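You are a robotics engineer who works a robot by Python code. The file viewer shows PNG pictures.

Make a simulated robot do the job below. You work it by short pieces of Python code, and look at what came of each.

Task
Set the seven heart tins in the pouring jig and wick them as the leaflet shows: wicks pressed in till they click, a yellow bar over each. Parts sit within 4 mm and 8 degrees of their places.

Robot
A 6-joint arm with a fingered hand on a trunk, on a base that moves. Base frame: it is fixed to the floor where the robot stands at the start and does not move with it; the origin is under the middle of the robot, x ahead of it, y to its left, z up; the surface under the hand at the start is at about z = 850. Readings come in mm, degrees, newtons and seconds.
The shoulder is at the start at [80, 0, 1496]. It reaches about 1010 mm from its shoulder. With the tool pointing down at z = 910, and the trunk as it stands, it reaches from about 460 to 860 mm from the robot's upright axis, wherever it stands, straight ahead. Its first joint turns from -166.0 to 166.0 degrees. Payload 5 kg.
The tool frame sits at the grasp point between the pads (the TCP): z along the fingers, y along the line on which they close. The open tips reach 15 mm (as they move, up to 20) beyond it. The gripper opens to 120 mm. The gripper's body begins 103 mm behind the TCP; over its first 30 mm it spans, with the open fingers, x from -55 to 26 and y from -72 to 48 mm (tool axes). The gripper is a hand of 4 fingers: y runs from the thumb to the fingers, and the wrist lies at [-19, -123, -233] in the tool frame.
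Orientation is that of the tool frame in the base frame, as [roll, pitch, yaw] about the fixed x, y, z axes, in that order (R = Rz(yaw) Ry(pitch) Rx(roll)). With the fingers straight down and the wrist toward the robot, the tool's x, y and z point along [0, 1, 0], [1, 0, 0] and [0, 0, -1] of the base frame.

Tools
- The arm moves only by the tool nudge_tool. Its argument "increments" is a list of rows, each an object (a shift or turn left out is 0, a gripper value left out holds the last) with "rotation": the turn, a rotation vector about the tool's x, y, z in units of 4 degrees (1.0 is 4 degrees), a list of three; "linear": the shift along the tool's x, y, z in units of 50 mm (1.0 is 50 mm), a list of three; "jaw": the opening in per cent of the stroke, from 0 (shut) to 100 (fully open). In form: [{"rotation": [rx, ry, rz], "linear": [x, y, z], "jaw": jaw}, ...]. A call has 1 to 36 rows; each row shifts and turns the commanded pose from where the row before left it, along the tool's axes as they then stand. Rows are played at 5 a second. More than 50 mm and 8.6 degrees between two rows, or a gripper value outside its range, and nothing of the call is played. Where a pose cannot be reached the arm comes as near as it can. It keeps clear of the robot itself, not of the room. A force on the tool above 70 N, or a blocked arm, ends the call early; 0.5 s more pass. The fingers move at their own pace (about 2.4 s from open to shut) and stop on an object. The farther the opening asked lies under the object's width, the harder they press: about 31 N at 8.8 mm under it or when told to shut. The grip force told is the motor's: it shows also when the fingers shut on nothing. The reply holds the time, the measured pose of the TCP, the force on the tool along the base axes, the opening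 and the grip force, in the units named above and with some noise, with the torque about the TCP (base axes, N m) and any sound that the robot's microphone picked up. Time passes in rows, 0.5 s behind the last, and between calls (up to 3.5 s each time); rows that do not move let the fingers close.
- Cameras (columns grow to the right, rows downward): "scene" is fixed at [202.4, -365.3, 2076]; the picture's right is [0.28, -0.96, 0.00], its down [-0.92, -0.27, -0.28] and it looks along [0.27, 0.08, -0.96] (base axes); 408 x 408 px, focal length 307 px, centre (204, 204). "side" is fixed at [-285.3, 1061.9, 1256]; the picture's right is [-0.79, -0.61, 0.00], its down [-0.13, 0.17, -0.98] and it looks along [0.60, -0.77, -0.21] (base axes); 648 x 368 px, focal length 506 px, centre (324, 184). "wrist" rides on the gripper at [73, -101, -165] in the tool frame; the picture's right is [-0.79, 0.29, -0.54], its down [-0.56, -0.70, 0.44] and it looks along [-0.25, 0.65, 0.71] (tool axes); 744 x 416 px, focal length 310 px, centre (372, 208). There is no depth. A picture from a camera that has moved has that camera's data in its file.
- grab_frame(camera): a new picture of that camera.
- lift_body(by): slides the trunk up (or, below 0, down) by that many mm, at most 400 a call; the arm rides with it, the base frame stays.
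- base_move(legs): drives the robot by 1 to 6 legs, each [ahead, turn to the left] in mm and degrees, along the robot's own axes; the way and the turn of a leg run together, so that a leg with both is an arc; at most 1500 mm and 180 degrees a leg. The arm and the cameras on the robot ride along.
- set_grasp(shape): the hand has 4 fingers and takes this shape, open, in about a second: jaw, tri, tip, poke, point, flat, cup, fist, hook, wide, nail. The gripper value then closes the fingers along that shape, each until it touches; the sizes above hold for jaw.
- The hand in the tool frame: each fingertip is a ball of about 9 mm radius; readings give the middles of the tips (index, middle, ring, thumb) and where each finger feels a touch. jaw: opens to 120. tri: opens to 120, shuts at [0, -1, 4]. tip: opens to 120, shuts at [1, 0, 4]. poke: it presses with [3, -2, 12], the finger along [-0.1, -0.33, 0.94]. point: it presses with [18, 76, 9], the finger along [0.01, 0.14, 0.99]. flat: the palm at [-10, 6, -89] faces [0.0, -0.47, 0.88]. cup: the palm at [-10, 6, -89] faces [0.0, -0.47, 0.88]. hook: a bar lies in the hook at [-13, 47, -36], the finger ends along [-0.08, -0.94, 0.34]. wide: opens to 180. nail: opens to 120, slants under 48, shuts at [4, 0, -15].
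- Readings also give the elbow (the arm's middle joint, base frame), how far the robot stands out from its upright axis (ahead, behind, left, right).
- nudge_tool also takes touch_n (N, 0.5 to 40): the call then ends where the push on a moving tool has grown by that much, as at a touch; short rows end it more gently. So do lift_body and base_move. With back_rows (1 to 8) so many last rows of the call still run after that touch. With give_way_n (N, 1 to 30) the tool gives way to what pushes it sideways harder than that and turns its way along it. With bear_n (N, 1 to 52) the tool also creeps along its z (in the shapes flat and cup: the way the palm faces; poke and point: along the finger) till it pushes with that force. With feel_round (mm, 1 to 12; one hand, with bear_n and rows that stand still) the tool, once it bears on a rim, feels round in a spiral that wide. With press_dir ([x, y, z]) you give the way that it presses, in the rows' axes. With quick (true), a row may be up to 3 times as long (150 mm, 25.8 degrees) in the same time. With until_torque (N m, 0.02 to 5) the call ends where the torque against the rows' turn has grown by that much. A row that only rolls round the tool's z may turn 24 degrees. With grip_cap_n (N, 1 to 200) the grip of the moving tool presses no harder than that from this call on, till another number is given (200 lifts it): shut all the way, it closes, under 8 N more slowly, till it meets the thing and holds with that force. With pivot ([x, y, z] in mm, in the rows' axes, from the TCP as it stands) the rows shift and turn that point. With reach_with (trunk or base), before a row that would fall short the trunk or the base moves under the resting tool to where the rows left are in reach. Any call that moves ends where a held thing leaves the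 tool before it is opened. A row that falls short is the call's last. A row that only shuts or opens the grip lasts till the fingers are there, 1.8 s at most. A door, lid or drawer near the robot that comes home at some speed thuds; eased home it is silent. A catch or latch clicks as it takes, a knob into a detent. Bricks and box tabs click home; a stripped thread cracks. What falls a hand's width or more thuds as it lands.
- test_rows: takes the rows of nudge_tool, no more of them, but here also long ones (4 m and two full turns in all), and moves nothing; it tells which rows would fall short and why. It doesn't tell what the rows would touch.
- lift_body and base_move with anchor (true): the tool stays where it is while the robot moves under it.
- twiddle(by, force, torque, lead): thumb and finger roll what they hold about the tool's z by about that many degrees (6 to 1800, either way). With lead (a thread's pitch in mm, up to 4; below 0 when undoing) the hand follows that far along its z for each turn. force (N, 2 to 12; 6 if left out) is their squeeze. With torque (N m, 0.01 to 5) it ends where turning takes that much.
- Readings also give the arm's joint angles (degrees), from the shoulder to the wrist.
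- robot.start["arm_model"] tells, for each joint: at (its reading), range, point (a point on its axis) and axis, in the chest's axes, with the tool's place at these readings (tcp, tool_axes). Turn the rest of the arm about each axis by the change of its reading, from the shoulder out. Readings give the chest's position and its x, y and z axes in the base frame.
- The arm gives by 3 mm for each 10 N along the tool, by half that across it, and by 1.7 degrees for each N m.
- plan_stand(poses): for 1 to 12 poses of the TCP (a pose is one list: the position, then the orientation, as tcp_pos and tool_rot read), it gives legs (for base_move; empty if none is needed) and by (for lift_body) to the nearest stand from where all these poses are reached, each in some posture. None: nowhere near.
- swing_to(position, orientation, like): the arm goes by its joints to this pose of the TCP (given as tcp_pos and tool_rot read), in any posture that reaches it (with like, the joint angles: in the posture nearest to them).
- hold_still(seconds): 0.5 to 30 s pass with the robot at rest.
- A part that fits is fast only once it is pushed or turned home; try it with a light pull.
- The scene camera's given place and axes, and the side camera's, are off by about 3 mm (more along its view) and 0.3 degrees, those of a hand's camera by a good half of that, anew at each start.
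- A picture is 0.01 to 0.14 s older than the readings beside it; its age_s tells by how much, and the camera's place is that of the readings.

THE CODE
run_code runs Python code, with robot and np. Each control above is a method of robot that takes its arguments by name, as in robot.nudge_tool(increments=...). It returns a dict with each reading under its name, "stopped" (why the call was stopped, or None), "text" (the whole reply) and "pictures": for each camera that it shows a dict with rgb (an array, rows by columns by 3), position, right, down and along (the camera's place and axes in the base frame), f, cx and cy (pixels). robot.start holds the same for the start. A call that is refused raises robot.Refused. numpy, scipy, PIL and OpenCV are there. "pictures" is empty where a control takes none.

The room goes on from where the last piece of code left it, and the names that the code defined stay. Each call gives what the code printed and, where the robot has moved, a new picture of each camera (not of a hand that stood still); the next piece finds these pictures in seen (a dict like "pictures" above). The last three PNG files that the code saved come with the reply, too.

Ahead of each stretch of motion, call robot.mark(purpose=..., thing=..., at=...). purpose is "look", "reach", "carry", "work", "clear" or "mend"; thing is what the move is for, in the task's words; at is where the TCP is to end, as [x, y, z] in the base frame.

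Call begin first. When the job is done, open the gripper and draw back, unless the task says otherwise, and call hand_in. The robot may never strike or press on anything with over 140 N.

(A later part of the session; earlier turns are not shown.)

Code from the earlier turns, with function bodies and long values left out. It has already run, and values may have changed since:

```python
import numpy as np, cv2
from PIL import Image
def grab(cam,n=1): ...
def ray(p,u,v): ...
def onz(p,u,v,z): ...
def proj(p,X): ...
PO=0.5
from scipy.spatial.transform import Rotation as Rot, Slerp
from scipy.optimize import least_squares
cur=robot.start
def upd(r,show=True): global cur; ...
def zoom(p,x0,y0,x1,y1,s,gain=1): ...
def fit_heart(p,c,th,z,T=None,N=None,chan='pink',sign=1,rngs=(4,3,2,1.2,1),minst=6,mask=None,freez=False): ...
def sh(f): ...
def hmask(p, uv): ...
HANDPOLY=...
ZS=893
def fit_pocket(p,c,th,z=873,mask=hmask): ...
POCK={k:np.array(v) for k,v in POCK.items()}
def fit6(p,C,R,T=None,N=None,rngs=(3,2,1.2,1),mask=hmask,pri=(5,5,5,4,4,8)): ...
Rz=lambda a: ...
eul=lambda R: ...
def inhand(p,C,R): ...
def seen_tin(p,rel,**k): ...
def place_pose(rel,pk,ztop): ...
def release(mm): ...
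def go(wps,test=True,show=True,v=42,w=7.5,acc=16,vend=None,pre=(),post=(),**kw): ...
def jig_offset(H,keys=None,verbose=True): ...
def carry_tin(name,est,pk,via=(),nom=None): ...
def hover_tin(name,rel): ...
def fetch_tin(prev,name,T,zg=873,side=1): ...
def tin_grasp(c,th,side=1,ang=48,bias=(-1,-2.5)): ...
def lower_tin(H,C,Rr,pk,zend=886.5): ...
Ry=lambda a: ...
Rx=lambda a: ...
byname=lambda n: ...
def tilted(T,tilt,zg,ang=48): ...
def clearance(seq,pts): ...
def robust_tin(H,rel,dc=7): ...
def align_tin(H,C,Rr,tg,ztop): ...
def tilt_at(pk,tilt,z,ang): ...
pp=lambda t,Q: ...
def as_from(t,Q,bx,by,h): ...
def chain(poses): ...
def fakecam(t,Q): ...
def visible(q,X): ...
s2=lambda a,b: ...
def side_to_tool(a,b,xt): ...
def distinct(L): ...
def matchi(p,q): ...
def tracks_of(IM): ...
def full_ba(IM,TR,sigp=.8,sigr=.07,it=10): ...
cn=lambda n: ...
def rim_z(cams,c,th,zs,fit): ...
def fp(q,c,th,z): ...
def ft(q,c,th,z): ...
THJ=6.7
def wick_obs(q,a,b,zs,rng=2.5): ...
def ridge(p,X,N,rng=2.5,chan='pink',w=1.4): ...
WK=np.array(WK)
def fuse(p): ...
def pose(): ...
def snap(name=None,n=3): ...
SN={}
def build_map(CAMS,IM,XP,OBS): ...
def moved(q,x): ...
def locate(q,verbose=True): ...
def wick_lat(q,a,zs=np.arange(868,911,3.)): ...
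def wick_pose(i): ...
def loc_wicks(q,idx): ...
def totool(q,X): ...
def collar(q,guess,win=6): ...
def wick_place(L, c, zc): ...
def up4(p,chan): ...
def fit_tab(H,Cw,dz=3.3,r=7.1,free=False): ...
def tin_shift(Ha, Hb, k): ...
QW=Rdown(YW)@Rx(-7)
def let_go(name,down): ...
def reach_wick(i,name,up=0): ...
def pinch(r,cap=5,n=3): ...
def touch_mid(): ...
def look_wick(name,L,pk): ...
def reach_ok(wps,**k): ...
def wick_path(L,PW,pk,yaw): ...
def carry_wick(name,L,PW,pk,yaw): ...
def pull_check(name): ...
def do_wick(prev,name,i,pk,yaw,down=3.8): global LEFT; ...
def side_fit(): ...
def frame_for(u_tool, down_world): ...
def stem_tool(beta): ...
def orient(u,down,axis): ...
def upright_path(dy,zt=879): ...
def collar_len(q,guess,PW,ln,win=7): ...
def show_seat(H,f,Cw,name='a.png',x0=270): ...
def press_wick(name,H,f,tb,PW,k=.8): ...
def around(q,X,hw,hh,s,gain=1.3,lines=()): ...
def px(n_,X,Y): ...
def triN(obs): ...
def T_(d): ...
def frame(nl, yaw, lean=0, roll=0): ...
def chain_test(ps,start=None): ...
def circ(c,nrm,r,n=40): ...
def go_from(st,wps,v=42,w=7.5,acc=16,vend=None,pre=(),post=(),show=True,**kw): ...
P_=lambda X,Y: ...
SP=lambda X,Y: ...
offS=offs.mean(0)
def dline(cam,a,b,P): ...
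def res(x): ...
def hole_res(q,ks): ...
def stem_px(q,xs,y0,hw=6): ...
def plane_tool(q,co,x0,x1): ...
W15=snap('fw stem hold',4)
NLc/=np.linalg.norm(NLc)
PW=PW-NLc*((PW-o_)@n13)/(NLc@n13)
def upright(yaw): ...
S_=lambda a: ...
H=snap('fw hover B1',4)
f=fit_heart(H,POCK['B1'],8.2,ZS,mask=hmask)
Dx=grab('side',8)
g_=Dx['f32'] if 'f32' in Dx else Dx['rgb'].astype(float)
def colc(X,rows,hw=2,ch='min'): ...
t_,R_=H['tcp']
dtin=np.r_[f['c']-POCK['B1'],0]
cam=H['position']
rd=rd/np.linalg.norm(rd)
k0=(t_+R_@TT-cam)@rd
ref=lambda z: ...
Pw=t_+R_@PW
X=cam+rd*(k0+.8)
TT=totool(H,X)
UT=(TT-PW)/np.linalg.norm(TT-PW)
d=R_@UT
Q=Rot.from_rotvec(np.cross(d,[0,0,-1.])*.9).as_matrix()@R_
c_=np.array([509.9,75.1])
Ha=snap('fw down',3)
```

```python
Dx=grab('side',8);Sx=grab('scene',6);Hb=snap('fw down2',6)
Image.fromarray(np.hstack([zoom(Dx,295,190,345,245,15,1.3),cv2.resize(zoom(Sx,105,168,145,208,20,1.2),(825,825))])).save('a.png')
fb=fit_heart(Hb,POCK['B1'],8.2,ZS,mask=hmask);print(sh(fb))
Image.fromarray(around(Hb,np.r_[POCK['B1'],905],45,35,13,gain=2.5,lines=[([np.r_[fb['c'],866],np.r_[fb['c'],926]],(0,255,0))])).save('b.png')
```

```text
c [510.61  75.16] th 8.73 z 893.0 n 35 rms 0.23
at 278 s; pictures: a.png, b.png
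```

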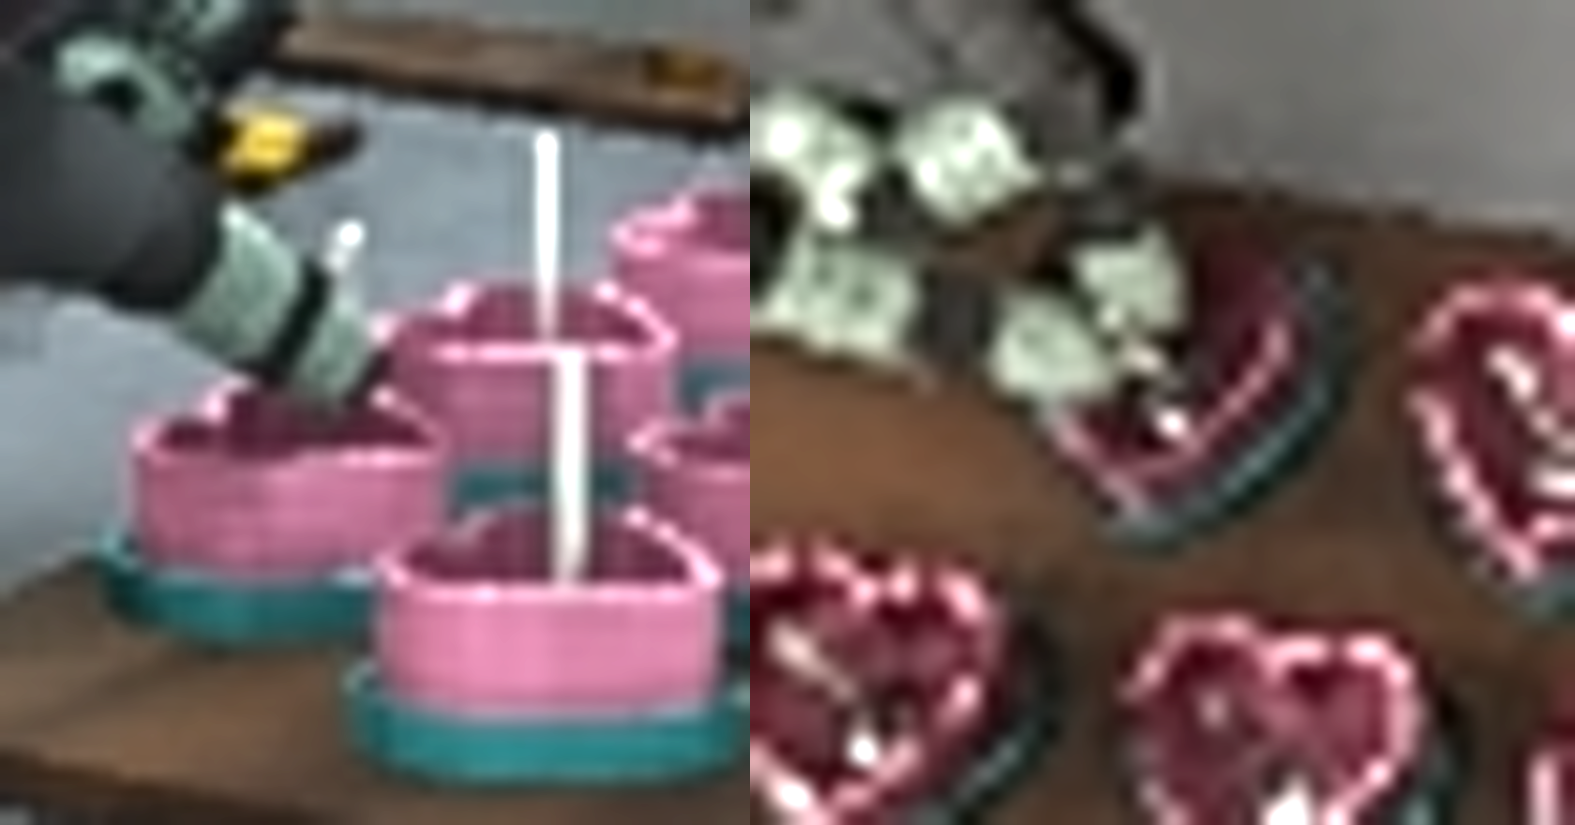

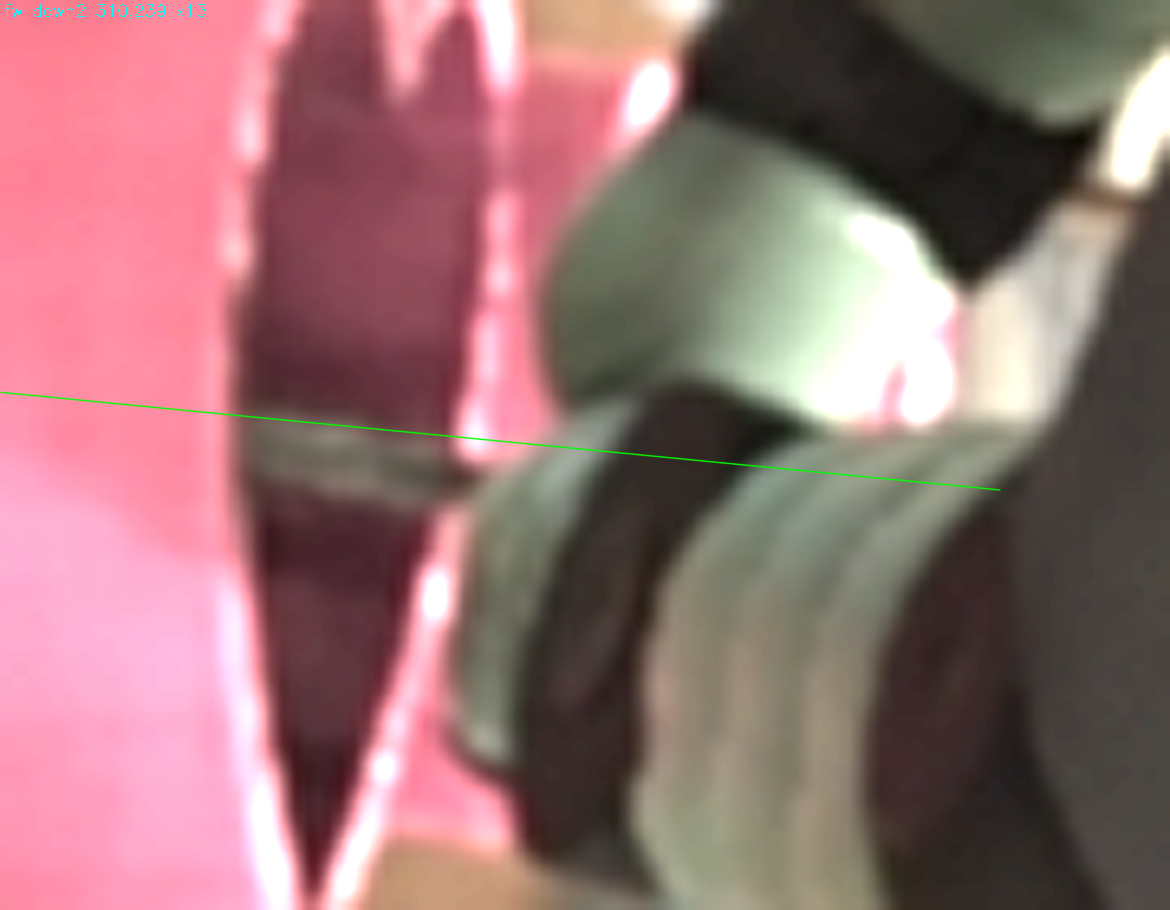

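```python
dt=np.r_[fb['c']-POCK['B1'],0];Hbw=moved(Hb,np.r_[-dt*np.array([1,.6,0]),0,0,0])
wpx=np.array([[310+270/13,238+450/13],[310+350/13,238+463/13],[310+430/13,238+477/13]]);tipS=np.array([295+349/15,190+232/15])-[.53,offS[1]]
def res(x):
    a,b=x[:3],x[3:]
    return np.r_[dline(Hbw,a,b,wpx)/.3,(proj(Dx,b)-tipS)/.4,(np.linalg.norm(a-b)-59.5)/.7,(a[2]-867.5)/1,(a[:2]-POCK['B1'])/2.]
s=least_squares(res,np.r_[POCK['B1'],867,POCK['B1']+[0,-5],926]);FA,FB=s.x[:3],s.x[3:];FU=(FB-FA)/np.linalg.norm(FB-FA);print(FA.round(1),FB.round(1),np.degrees(FU[:2]).round(1),s.fun.round(1))
print('stem in tool at balls',[totool(Hbw,FA+k*FU).round(1).tolist() for k in (35,40,45,50,59)])
```

```text
[510.7  74.6 867.3] [507.6  66.8 926.1] [-3.  -7.6] [ 0.  -0.1  0.  -0.  -0.2 -0.1 -0.2  0.2  0.1]
stem in tool at balls [[3.3, 1.4, 13.8], [-0.9, 2.1, 11.2], [-5.2, 2.8, 8.6], [-9.4, 3.5, 6.0], [-17.0, 4.7, 1.4]]
at 278 s; pictures: none, as the robot has not moved
```

```python
PN=np.array([2.6,-1.2,4.4]);P5=FA+43*FU;t5=P5-QW@PN;p,R=Hbw['tcp'];SL=Slerp([0,1],Rot.from_matrix([R,QW]));S_=lambda a:SL(a).as_matrix()
robot.mark(purpose='mend',thing='fallen wick',at=t5.tolist())
go_from((p,R),[(P5+[0,4,3]-S_(.5)@PN,S_(.5),20,18),(t5,QW,0,18)],v=25,w=7,acc=9,pre=[{'jaw':18/1.2}])
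H=snap('fw re pre',5);f=fit_heart(H,POCK['B1'],8.2,ZS,mask=hmask);print(sh(f),cur['fingertips'])
dt=np.r_[f['c']-POCK['B1'],0]
Dx=grab('side',8)
Image.fromarray(np.hstack([around(H,np.r_[POCK['B1'],895],50,45,9,gain=1.6,lines=[([FA+dt,FB+dt],(0,255,0)),(circ(np.r_[f['c'],867],np.array([0,0,1.]),8.5),(255,255,0))]),cv2.resize(zoom(Dx,295,190,345,245,15,1.3),(736,810))])).save('a.png')
```

```text
t 281.9 p [510.3, 64.8, 913.7] rot [173.0, 0.4, 96.4] F [0.1, -0.3, -0.2] open 15.5 g 0.1 stop None
   | joints allow a turn about the tool's z of: [90.0, -90.0]
   rows 13
c [509.65  73.4 ] th 8.72 z 893.0 n 56 rms 0.16 [[1.8, 18.6, 5.3], [-11.1, -3.7, -55.8], [-33.0, -7.8, -65.9], [0.1, -20.2, 4.1]]
at 282 s; pictures: scene, wrist, side, a.png
```

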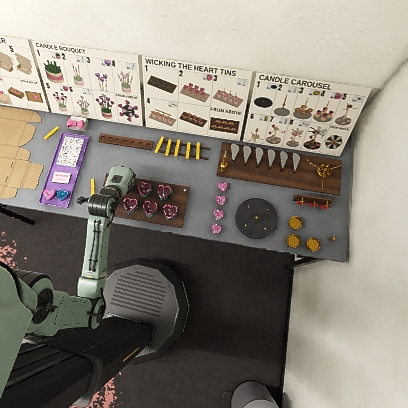

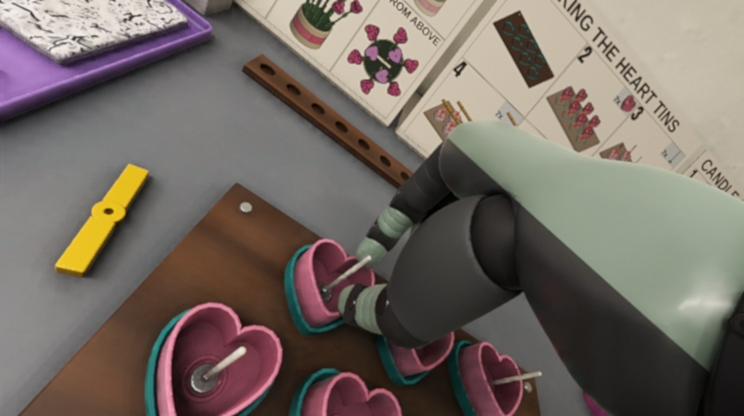

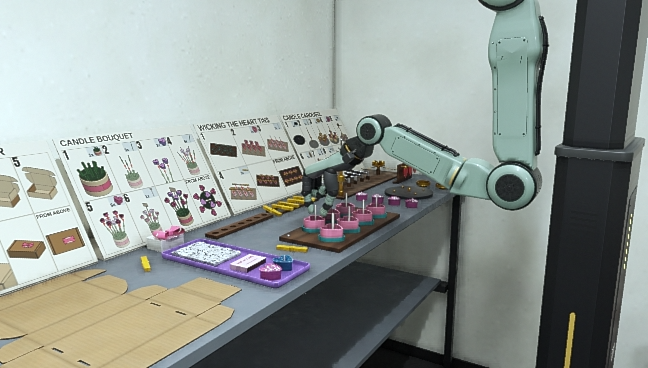

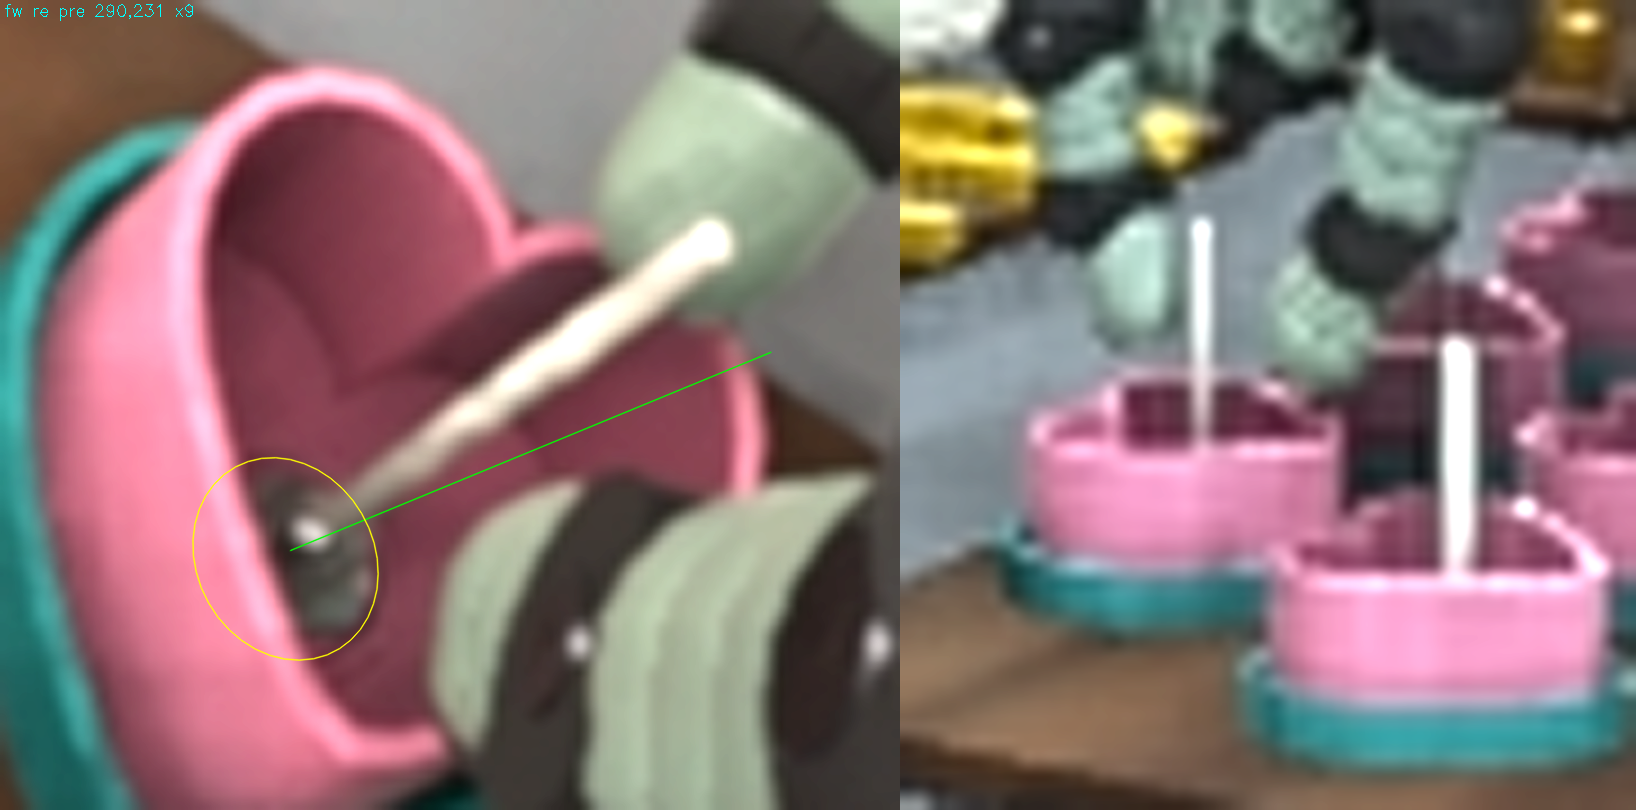

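```python
print(wick_lat(H,f['c'],np.arange(885,920,3.)))
Lg=totool(H,np.r_[f['c'],870.3]);L,uv,s=collar(H,Lg,4);print('collar',(H['tcp'][0]+H['tcp'][1]@L-np.r_[f['c'],0]).round(1),s)
for z in (925,926,927,928): print(z,(onz(H,290+711/9,231+243/9,z)[:2]-f['c']).round(1))
Hq=SN['wick 6 pre'];Hq=loc_wicks(Hq,[0,1]);print('holder wick tip check',[(z,(onz(Hq,757/2,529/2,z)[:2]-WK[1]).round(1).tolist()) for z in (915,916,917)])
```

```text
(np.float64(-0.5), array([-0.37, -0.93]), np.int64(12))
collar [  0.9  -0.1 870.4] 49.443413
925 [ 2.8 -0.9]
926 [ 1.9 -0.5]
927 [ 0.9 -0.1]
928 [0.  0.3]
   wick loc [-0.06 -0.19] res [-0.01 -0.01]
holder wick tip check [(915, [1.4, -0.4]), (916, [0.5, -0.0]), (917, [-0.5, 0.4])]
at 282 s; pictures: none, as the robot has not moved
```

```python
t_,R_=H['tcp'];S5=np.r_[f['c']+[.8,-.1],908.5];r=R_.T@(S5-t_)-[2.9,-1.1,4.4];print(r.round(2))
robot.mark(purpose='reach',thing='fallen wick',at=(t_+R_@r).tolist())
upd(robot.nudge_tool(increments=[{'linear':(r/100).tolist()}]*2+[{'jaw':0}]+[{}]*3,grip_cap_n=5));tm,nt=touch_mid();print(cur['fingertips'],tm)
if nt==2 and .8<tm[0]<3.4:
    H=snap('fw re grip',4);f=fit_heart(H,POCK['B1'],8.2,ZS,mask=hmask);L,uv,s=collar(H,totool(H,np.r_[f['c'],870.4]),4);t_,R_=H['tcp'];e=(t_+R_@L)[:2]-f['c'];print('collar off',e.round(1),s)
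    robot.mark(purpose='work',thing='fallen wick',at=(t_-[0,0,2]).tolist())
    go_from(H['tcp'],[(t_+np.r_[-e*.6,-4.5],R_,0)],v=1.5,acc=2,touch_n=3)
    if 'snap' in cur['text'] or 'click' in cur['text']: s=pull_check('fallen wick')
```

```text
[4.96 1.87 1.19]
t 284.3 p [511.8, 70.2, 913.0] rot [173.0, 0.4, 96.3] F [-0.1, -0.3, -0.9] open 0.1 g 2.9 stop None
   | mean force: [-0.02, 0.29, 0.15]
   | joints allow a turn about the tool's z of: [90.0, -100.0]
[[2.8, 2.9, 3.8], [-10.5, -4.3, -61.9], [-33.5, -6.9, -71.9], [-0.8, -8.6, 3.0]] None
at 284 s; pictures: scene, wrist, side
```

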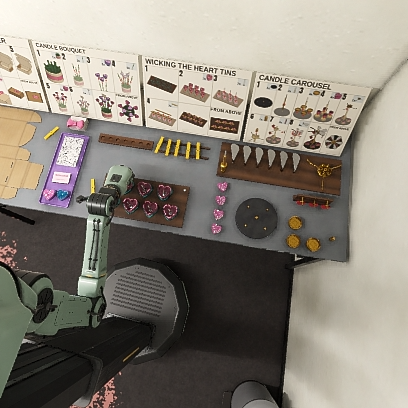

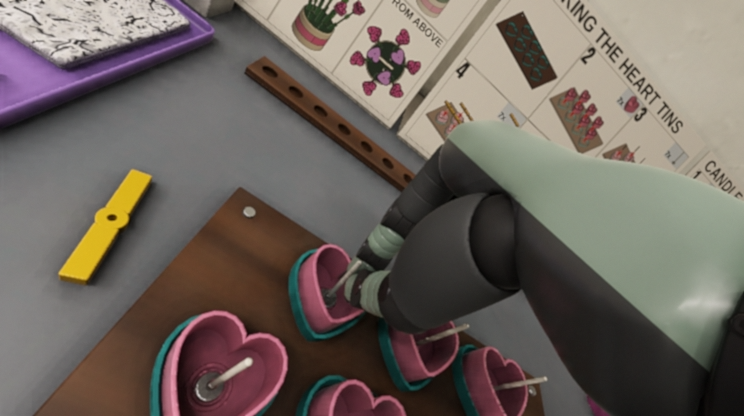

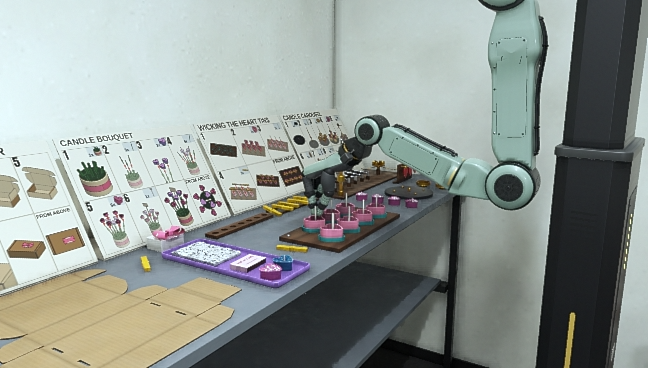

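```python
H2=snap('fw re miss',5);f2=fit_heart(H2,POCK['B1'],8.2,ZS,mask=hmask);print(sh(f2),'stem would be at',totool(H2,np.r_[f2['c']+[.8,-.1],908.5]).round(1))
Dx=grab('side',8)
Image.fromarray(np.hstack([around(H2,np.r_[POCK['B1'],895],50,45,9,gain=1.6,lines=[([np.r_[f2['c'],867],np.r_[f2['c'],927]],(0,255,0)),(circ(np.r_[f2['c'],867],np.array([0,0,1.]),8.5),(255,255,0))]),cv2.resize(zoom(Dx,295,190,345,245,15,1.3),(736,810))])).save('a.png')
```

```text
c [508.95  74.5 ] th 6.74 z 893.0 n 49 rms 0.15 stem would be at [ 4.2 -2.4  4.3]
at 284 s; pictures: a.png
```

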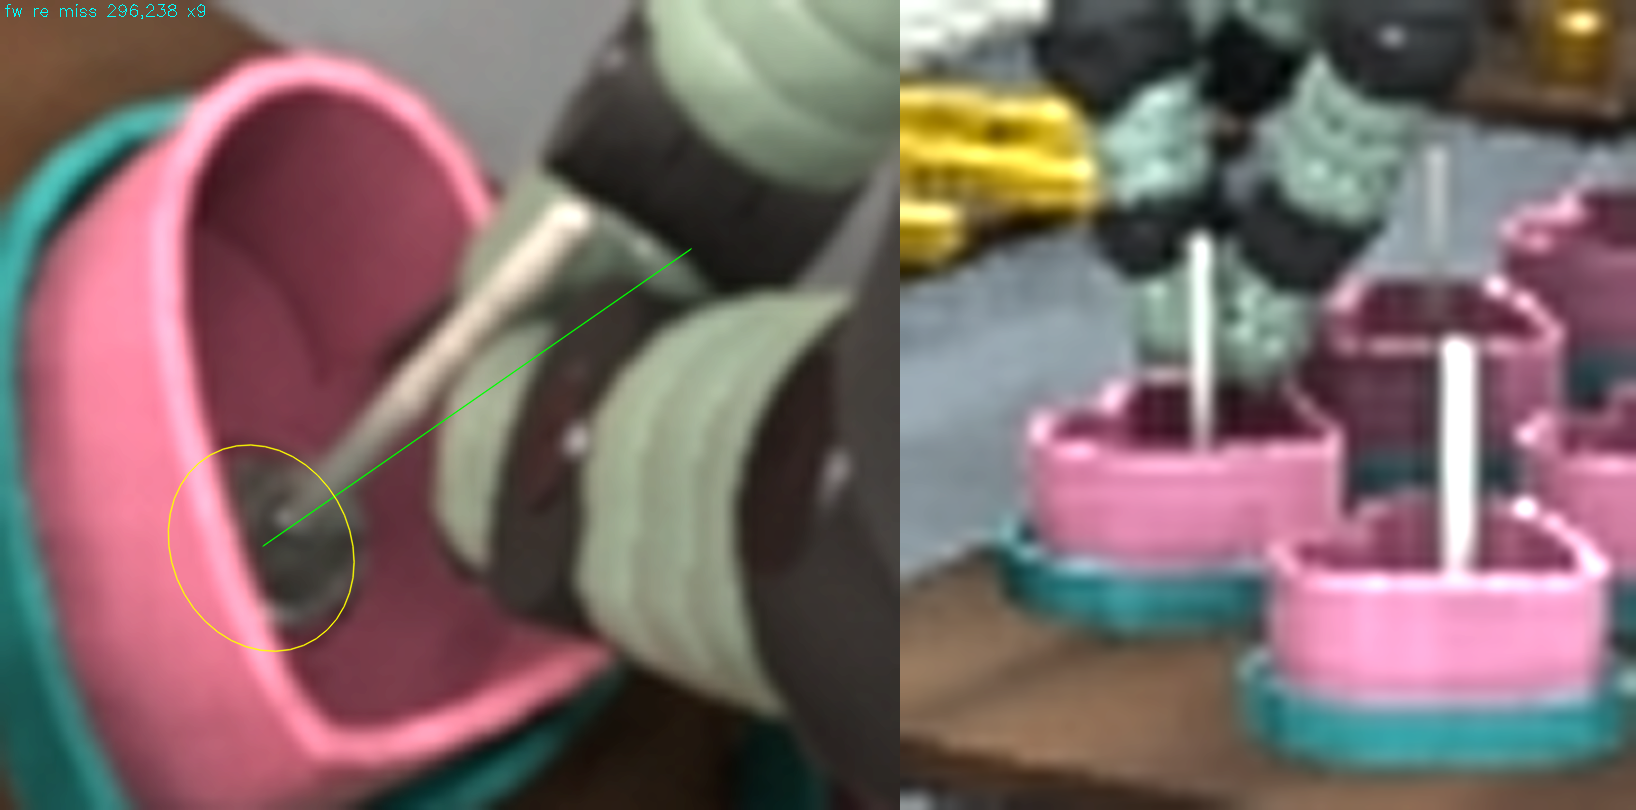

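```python
robot.mark(purpose='mend',thing='fallen wick',at=(H2['tcp'][0]+[-1,1.5,0]).tolist())
upd(robot.nudge_tool(increments=[{'jaw':15/1.2},{},{'linear':[1.7/50,-1.0/50,0]},{},{}]))
def stem_now(name):
    H=snap(name,5);f=fit_heart(H,POCK['B1'],8.2,ZS,mask=hmask);lat=wick_lat(H,f['c'],np.arange(897,922,2.));L,uv,s=collar(H,totool(H,np.r_[f['c'],870.4]),4);cw=H['tcp'][0]+H['tcp'][1]@L
    print(sh(f),'lat',lat,'collar',(cw[:2]-f['c']).round(1),round(s),'stem in tool',totool(H,np.r_[cw[:2],908.5]).round(1));return H,f,lat,cw
H,f,lat,cw=stem_now('fw re pre2')
Dx=grab('side',8)
Image.fromarray(np.hstack([around(H,np.r_[POCK['B1'],895],50,45,9,gain=1.6,lines=[([np.r_[f['c'],867],np.r_[f['c'],927]],(0,255,0)),(circ(np.r_[f['c'],867],np.array([0,0,1.]),8.5),(255,255,0))]),cv2.resize(zoom(Dx,295,190,345,245,15,1.3),(736,810))])).save('a.png')
```

```text
t 286.0 p [511.2, 71.7, 913.3] rot [173.0, 0.4, 96.3] F [-0.3, 0.3, 0.3] open 14.2 g 0.1 stop None
   | mean force: [-0.09, -0.32, -0.1]
   | joints allow a turn about the tool's z of: [90.0, -100.0]
c [510.57  73.96] th 6.28 z 893.0 n 48 rms 0.16 lat (np.float64(-0.0), array([-0.41, -0.91]), np.int64(13)) collar [ 0.3 -0.1] 67 stem in tool [ 2.2 -0.5  4.5]
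at 286 s; pictures: scene, wrist, side, a.png
```

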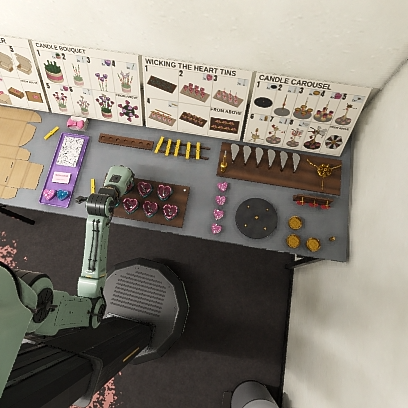

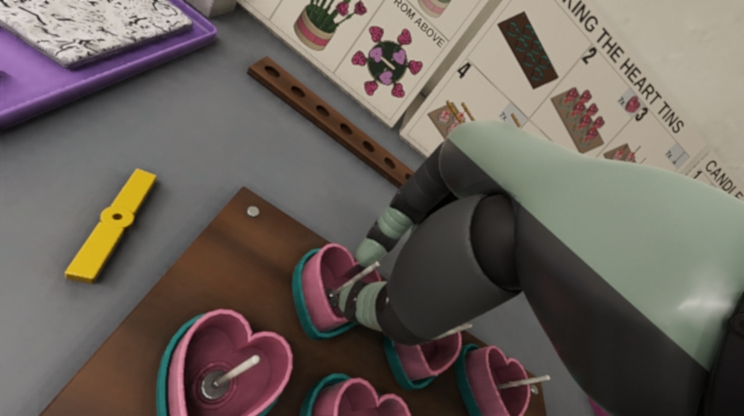

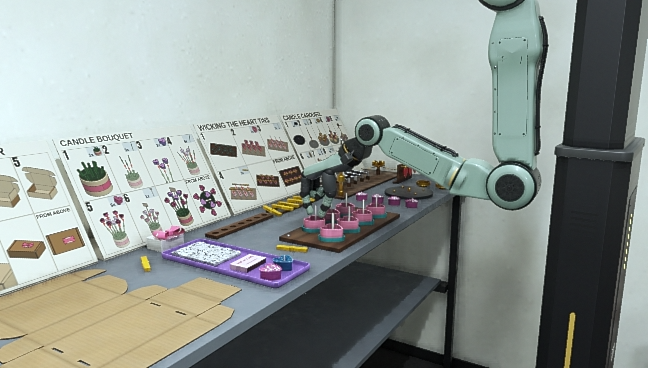

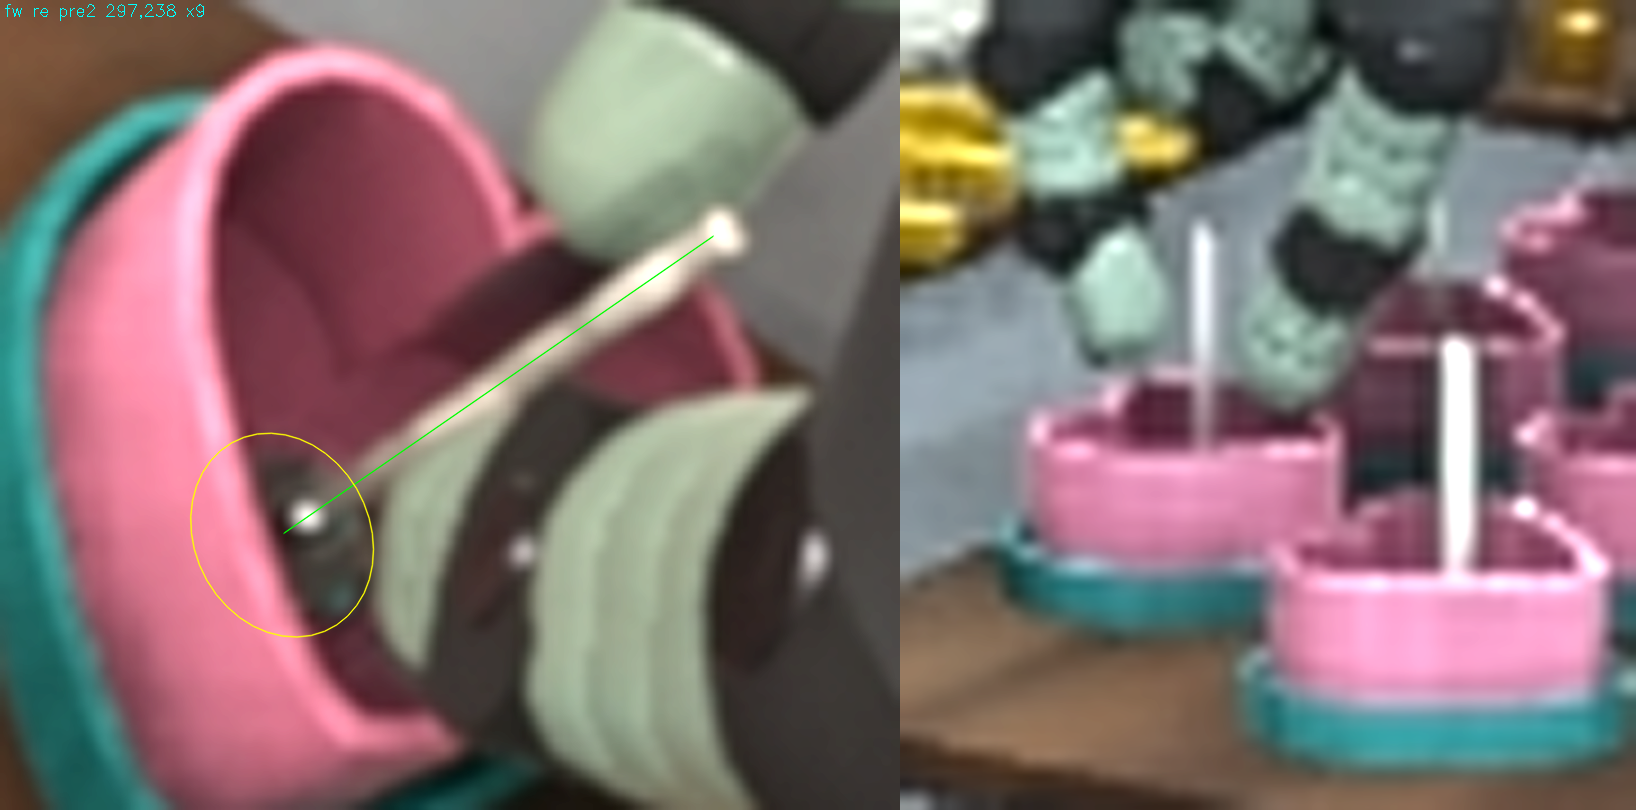

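```python
upd(robot.nudge_tool(increments=[{'jaw':0}]+[{}]*3,grip_cap_n=4.5));tm,nt=touch_mid();print(cur['fingertips'],tm)
if nt==2 and .5<tm[0]<3.4:
    p,R=pose();robot.mark(purpose='work',thing='fallen wick',at=(p-[0,0,2]).tolist())
    go_from((p,R),[(p+[0,0,-4.5],R,0)],v=1.5,acc=2,touch_n=3)
    if 'snap' in cur['text'] or 'click' in cur['text']: s=pull_check('fallen wick')
```

```text
t 287.7 p [511.3, 71.7, 913.5] rot [173.0, 0.4, 96.3] F [-0.6, 0.5, 0.6] open 0.0 g 2.1 stop None
   | mean force: [-0.1, -0.25, 0.14]
   | touch: [[2.9, 1.4, 5.2], -, -, [3.0, -2.5, 4.5]]
   | joints allow a turn about the tool's z of: [90.0, -100.0]
[[2.6, 7.1, 6.5], [-10.5, -4.4, -65.0], [-32.3, -6.6, -73.6], [-0.2, -9.2, 3.8]] [ 2.95 -0.55  4.85]
t 288.8 p [509.7, 72.3, 909.4] rot [172.9, 0.3, 96.4] F [1.0, -0.3, 2.3] open 0.0 g 3.1 stop None
   | touch: [[3.4, 2.0, 3.9], -, -, [3.3, -1.3, 4.9]]
   | joints allow a turn about the tool's z of: [90.0, -100.0]
   | heard: snap
   rows 4
   pull: tin, pocket shift [[-3.0, 2.0, 0.99], [-2.25, 2.75, 0.97]]
at 290 s; pictures: scene, wrist, side, b.png
```

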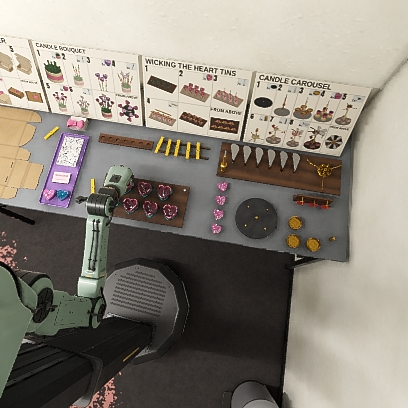

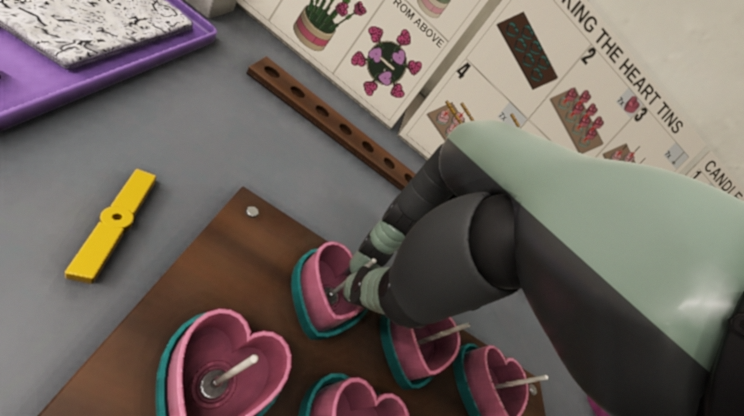

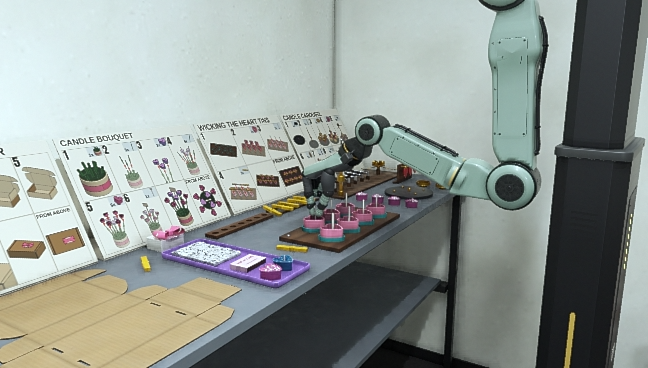

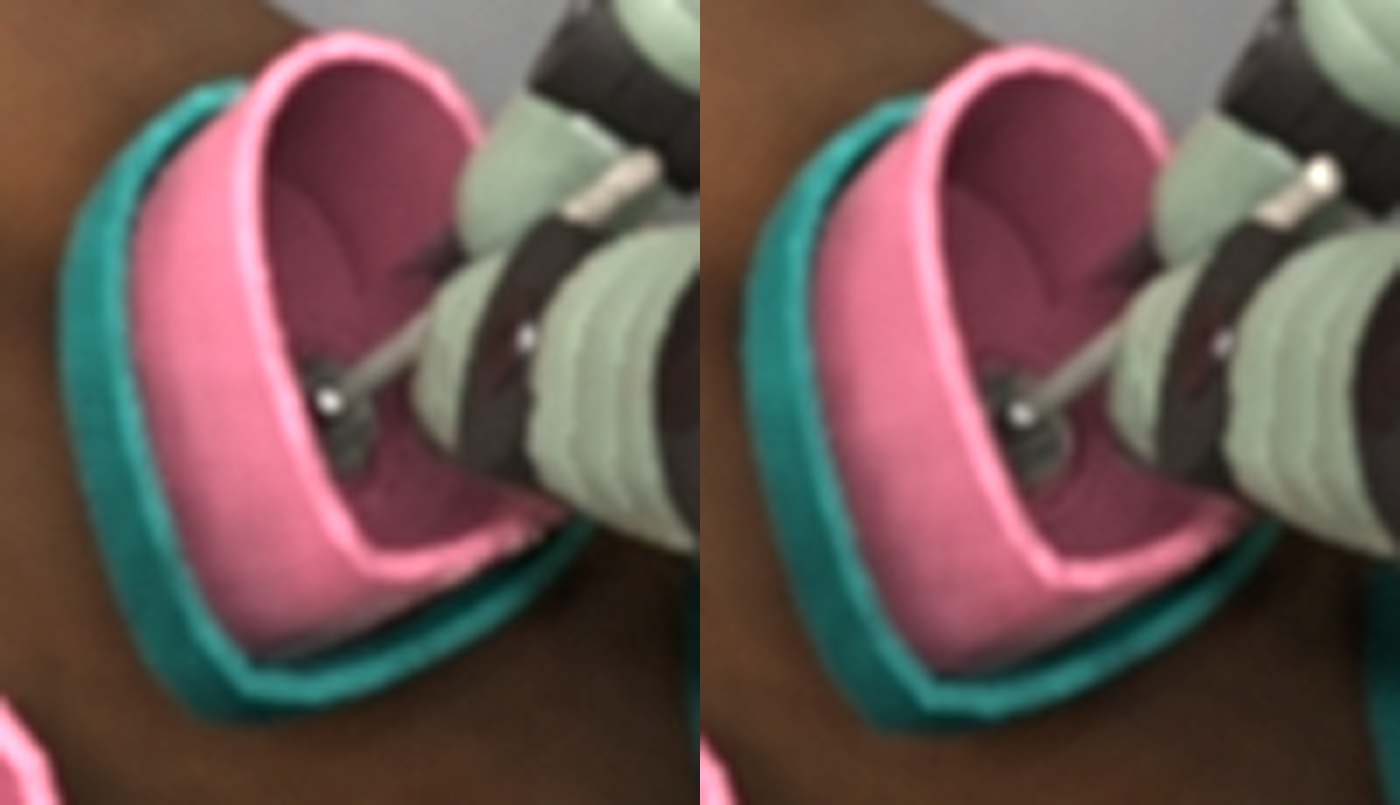

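```python
print(cur['text'])
H,f,lat,cw=stem_now('fw after pull')
for z in (925,926,927,928): print(z,(onz(H,285+(1323-700)/7,235+175/7,z)[:2]-f['c']).round(1))
for k in ('F1','B2'): 
    f_=fit_heart(H,POCK[k],THJ,ZS,mask=hmask);print(k,sh(f_))
```

```text
clock: 289.7
tcp_pos: [511.3, 71.9, 913.2]
tool_rot: [173.0, 0.4, 96.3]
wrist_force: [0.0, 0.8, 0.0]
ft_torque: [0.0, -0.01, -0.01]
opening: 0.0
grasp_force: 3.4
shape: tip
fingertips: [[3.2, 8.0, 5.5], [-10.5, -4.4, -65.8], [-33.8, -6.1, -73.7], [-0.2, -8.4, 4.0]]
touch: [[3.9, 0.8, 4.3], -, -, [3.1, -1.0, 4.9]]
joint angles: [-6.1, -11.3, 0.0, 124.0, -1.5, -68.7, 1.6]
elbow: [37.8, -11.3, 1031.8]
joints allow a turn about the tool's z of: [90.0, -100.0]
trunk travel left (down, up): [-720.0, 120.0]
robot x, y, heading: [2.6, -6.3, 2.1]
stands out: [553.0, 296.0, 338.0, 338.0]
chest position: [-0.1, -6.6, 1441.1]
chest axes: [[0.9993, 0.0361, 0.0], [-0.0361, 0.9993, 0.0], [0.0, 0.0, 1.0]]
c [510.89  75.47] th 6.57 z 893.0 n 38 rms 0.21 lat (np.float64(-0.55), array([-0.4 , -0.92]), np.int64(6)) collar [ 0.6 -0.9] 57 stem in tool [2.8 0.8 4.9]
925 [2.8 0. ]
926 [1.8 0.4]
927 [0.9 0.8]
928 [-0.   1.2]
F1 c [429.19 107.2 ] th 5.88 z 893.0 n 60 rms 0.19
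numpy/_core/fromnumeric.py:3860: RuntimeWarning: Mean of empty slice.
  return _methods._mean(a, axis=axis, dtype=dtype,
numpy/_core/_methods.py:144: RuntimeWarning: invalid value encountered in scalar divide
  ret = ret.dtype.type(ret / rcount)
B2 c [520.   -7.3] th 6.70 z 893.0 n 0 rms nan
at 290 s; pictures: none, as the robot has not moved
```

```python
def leaf(q,y0,y1,h0,h1,s,gain=1.1):
    co=[811.85,-0.11398,0.5816];ys=y1-(np.arange(int((y1-y0)*s))+.5)/s;hs=h1-(np.arange(int((h1-h0)*s))+.5)/s;Hh,Y=np.meshgrid(hs,ys,indexing='ij');Z=851+Hh*.865
    uv=proj(q,np.stack([co[0]+co[1]*Y+co[2]*(Z-851),Y,Z],-1))-PO
    return np.clip(cv2.remap(q['rgb'],uv[...,0].astype(np.float32),uv[...,1].astype(np.float32),cv2.INTER_CUBIC)*float(gain),0,255).astype(np.uint8)
Image.fromarray(np.vstack([leaf(SN['fw stem open'],-320,70,0,150,4.2),leaf(SN['fw over hole'],-320,70,0,150,4.2,1.5)])).save('a.png')
Image.fromarray(np.hstack([zoom(SN['fw down2'],0,165,120,416,4,1.2),cv2.resize(zoom(SN['fw re pre'],45,155,160,285,8,1.2),(888,1004))])).save('b.png')
```

```text
at 290 s; pictures: a.png, b.png
```

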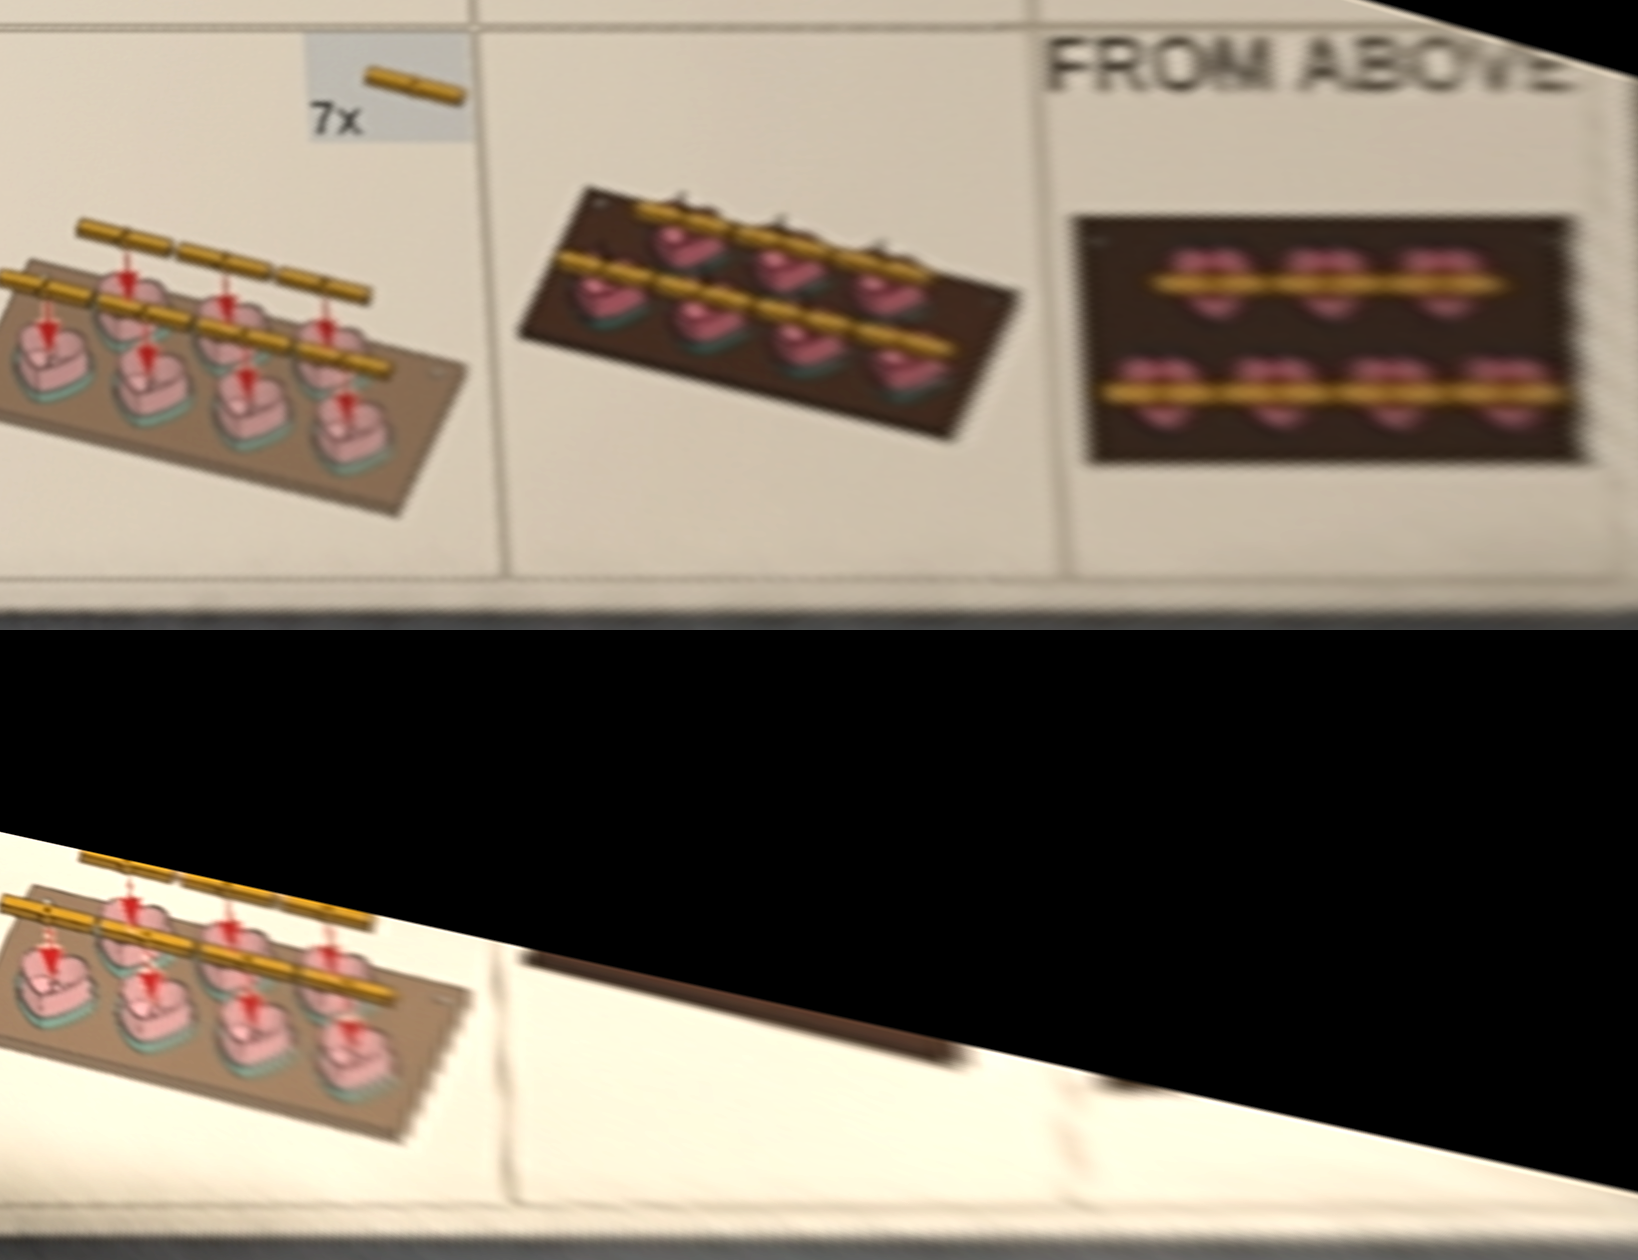

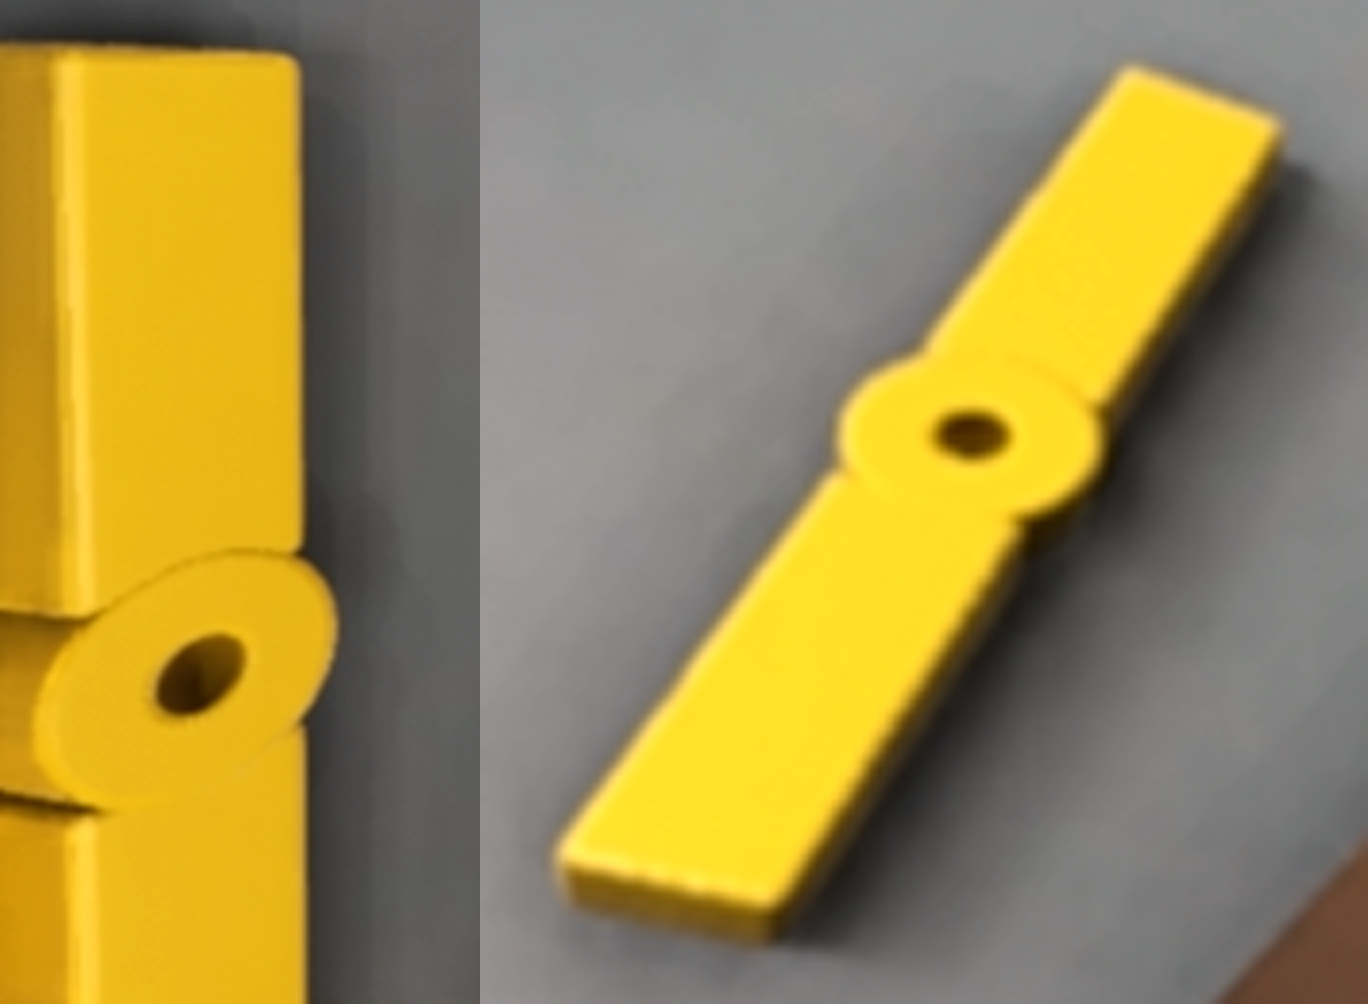

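```python
print(np.array(HANDPOLY).tolist())
BD=dict(L=38.5,W=6.0,H=8.0,Rh=8.0)
def barR(x): return Rz(x[3])@Ry(-x[4])@Rx(x[5])
def bar_edges(x,cam,D=BD,step=2.5):
    # silhouette samples of the arms; x = hub top centre, yaw, pitch, roll
    R=barR(x);c=R.T@(cam-x[:3]);L,W,Hh=D['L'],D['W'],D['H'];P=[];T=[];O=[]
    top=c[2]>0
    for sy in (-1,1):
        front=c[1]*sy>W;z=-Hh if front else 0
        for sx in (-1,1):
            for u in np.arange(15,L-2,step): P.append([sx*u,sy*W,z]);T.append([1,0,0]);O.append([0,sy,-1 if front else 1])
    for sx in (-1,1):
        front=c[0]*sx>L;z=-Hh if front else 0
        for v in np.linspace(-W+1.5,W-1.5,6): P.append([sx*L,v,z]);T.append([0,1,0]);O.append([sx,0,-1 if front else 1])
    return np.array(P,float),np.array(T,float),np.array(O,float)
def bar_lines(x,D=BD):
    R=barR(x);L,W,Hh=D['L'],D['W'],D['H'];f=lambda P:np.array(P,float)@R.T+x[:3];z=R[:,2]
    return [(f([[L,W,0],[L,-W,0],[-L,-W,0],[-L,W,0]]),(0,0,255)),(f([[L,W,-Hh],[L,-W,-Hh],[-L,-W,-Hh],[-L,W,-Hh]]),(255,0,0)),(circ(x[:3],z,8),(0,0,255)),(circ(x[:3],z,2.4),(0,255,0))]
for n_ in ('fw down2','fw re pre','fw re pre2','wick 5 pull','wick 7 hover'):
    print(n_,SN[n_]['position'].round(0))
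print(onz(SN['fw down2'],203/4,165+675/4,858.6),onz(SN['fw re pre'],45+(972-480)/888*115,155+435/1004*130,858.6))
X6,e=triN([(SN['fw down2'],np.array([203/4,165+675/4])),(SN['fw re pre'],np.array([45+(972-480)/888*115,155+435/1004*130]))]);print(X6,e)
```

```text
[[744, 416], [744, 190], [490, 112], [440, 125], [385, 165], [345, 215], [340, 260], [375, 280], [375, 300], [300, 325], [290, 416], [420, 416], [420, 385], [520, 310], [580, 416]]
fw down2 [487. 280. 948.]
fw re pre [ 383.  124. 1065.]
fw re pre2 [ 385.  131. 1064.]
wick 5 pull [ 294.   -4. 1026.]
wick 7 hover [ 396.   54. 1072.]
[473.05126356 209.48045444 858.6       ] [473.38052048 209.24755881 858.6       ]
[473.09544311 209.35985359 858.45555362] 0.6636609511393488
at 290 s; pictures: none, as the robot has not moved
```

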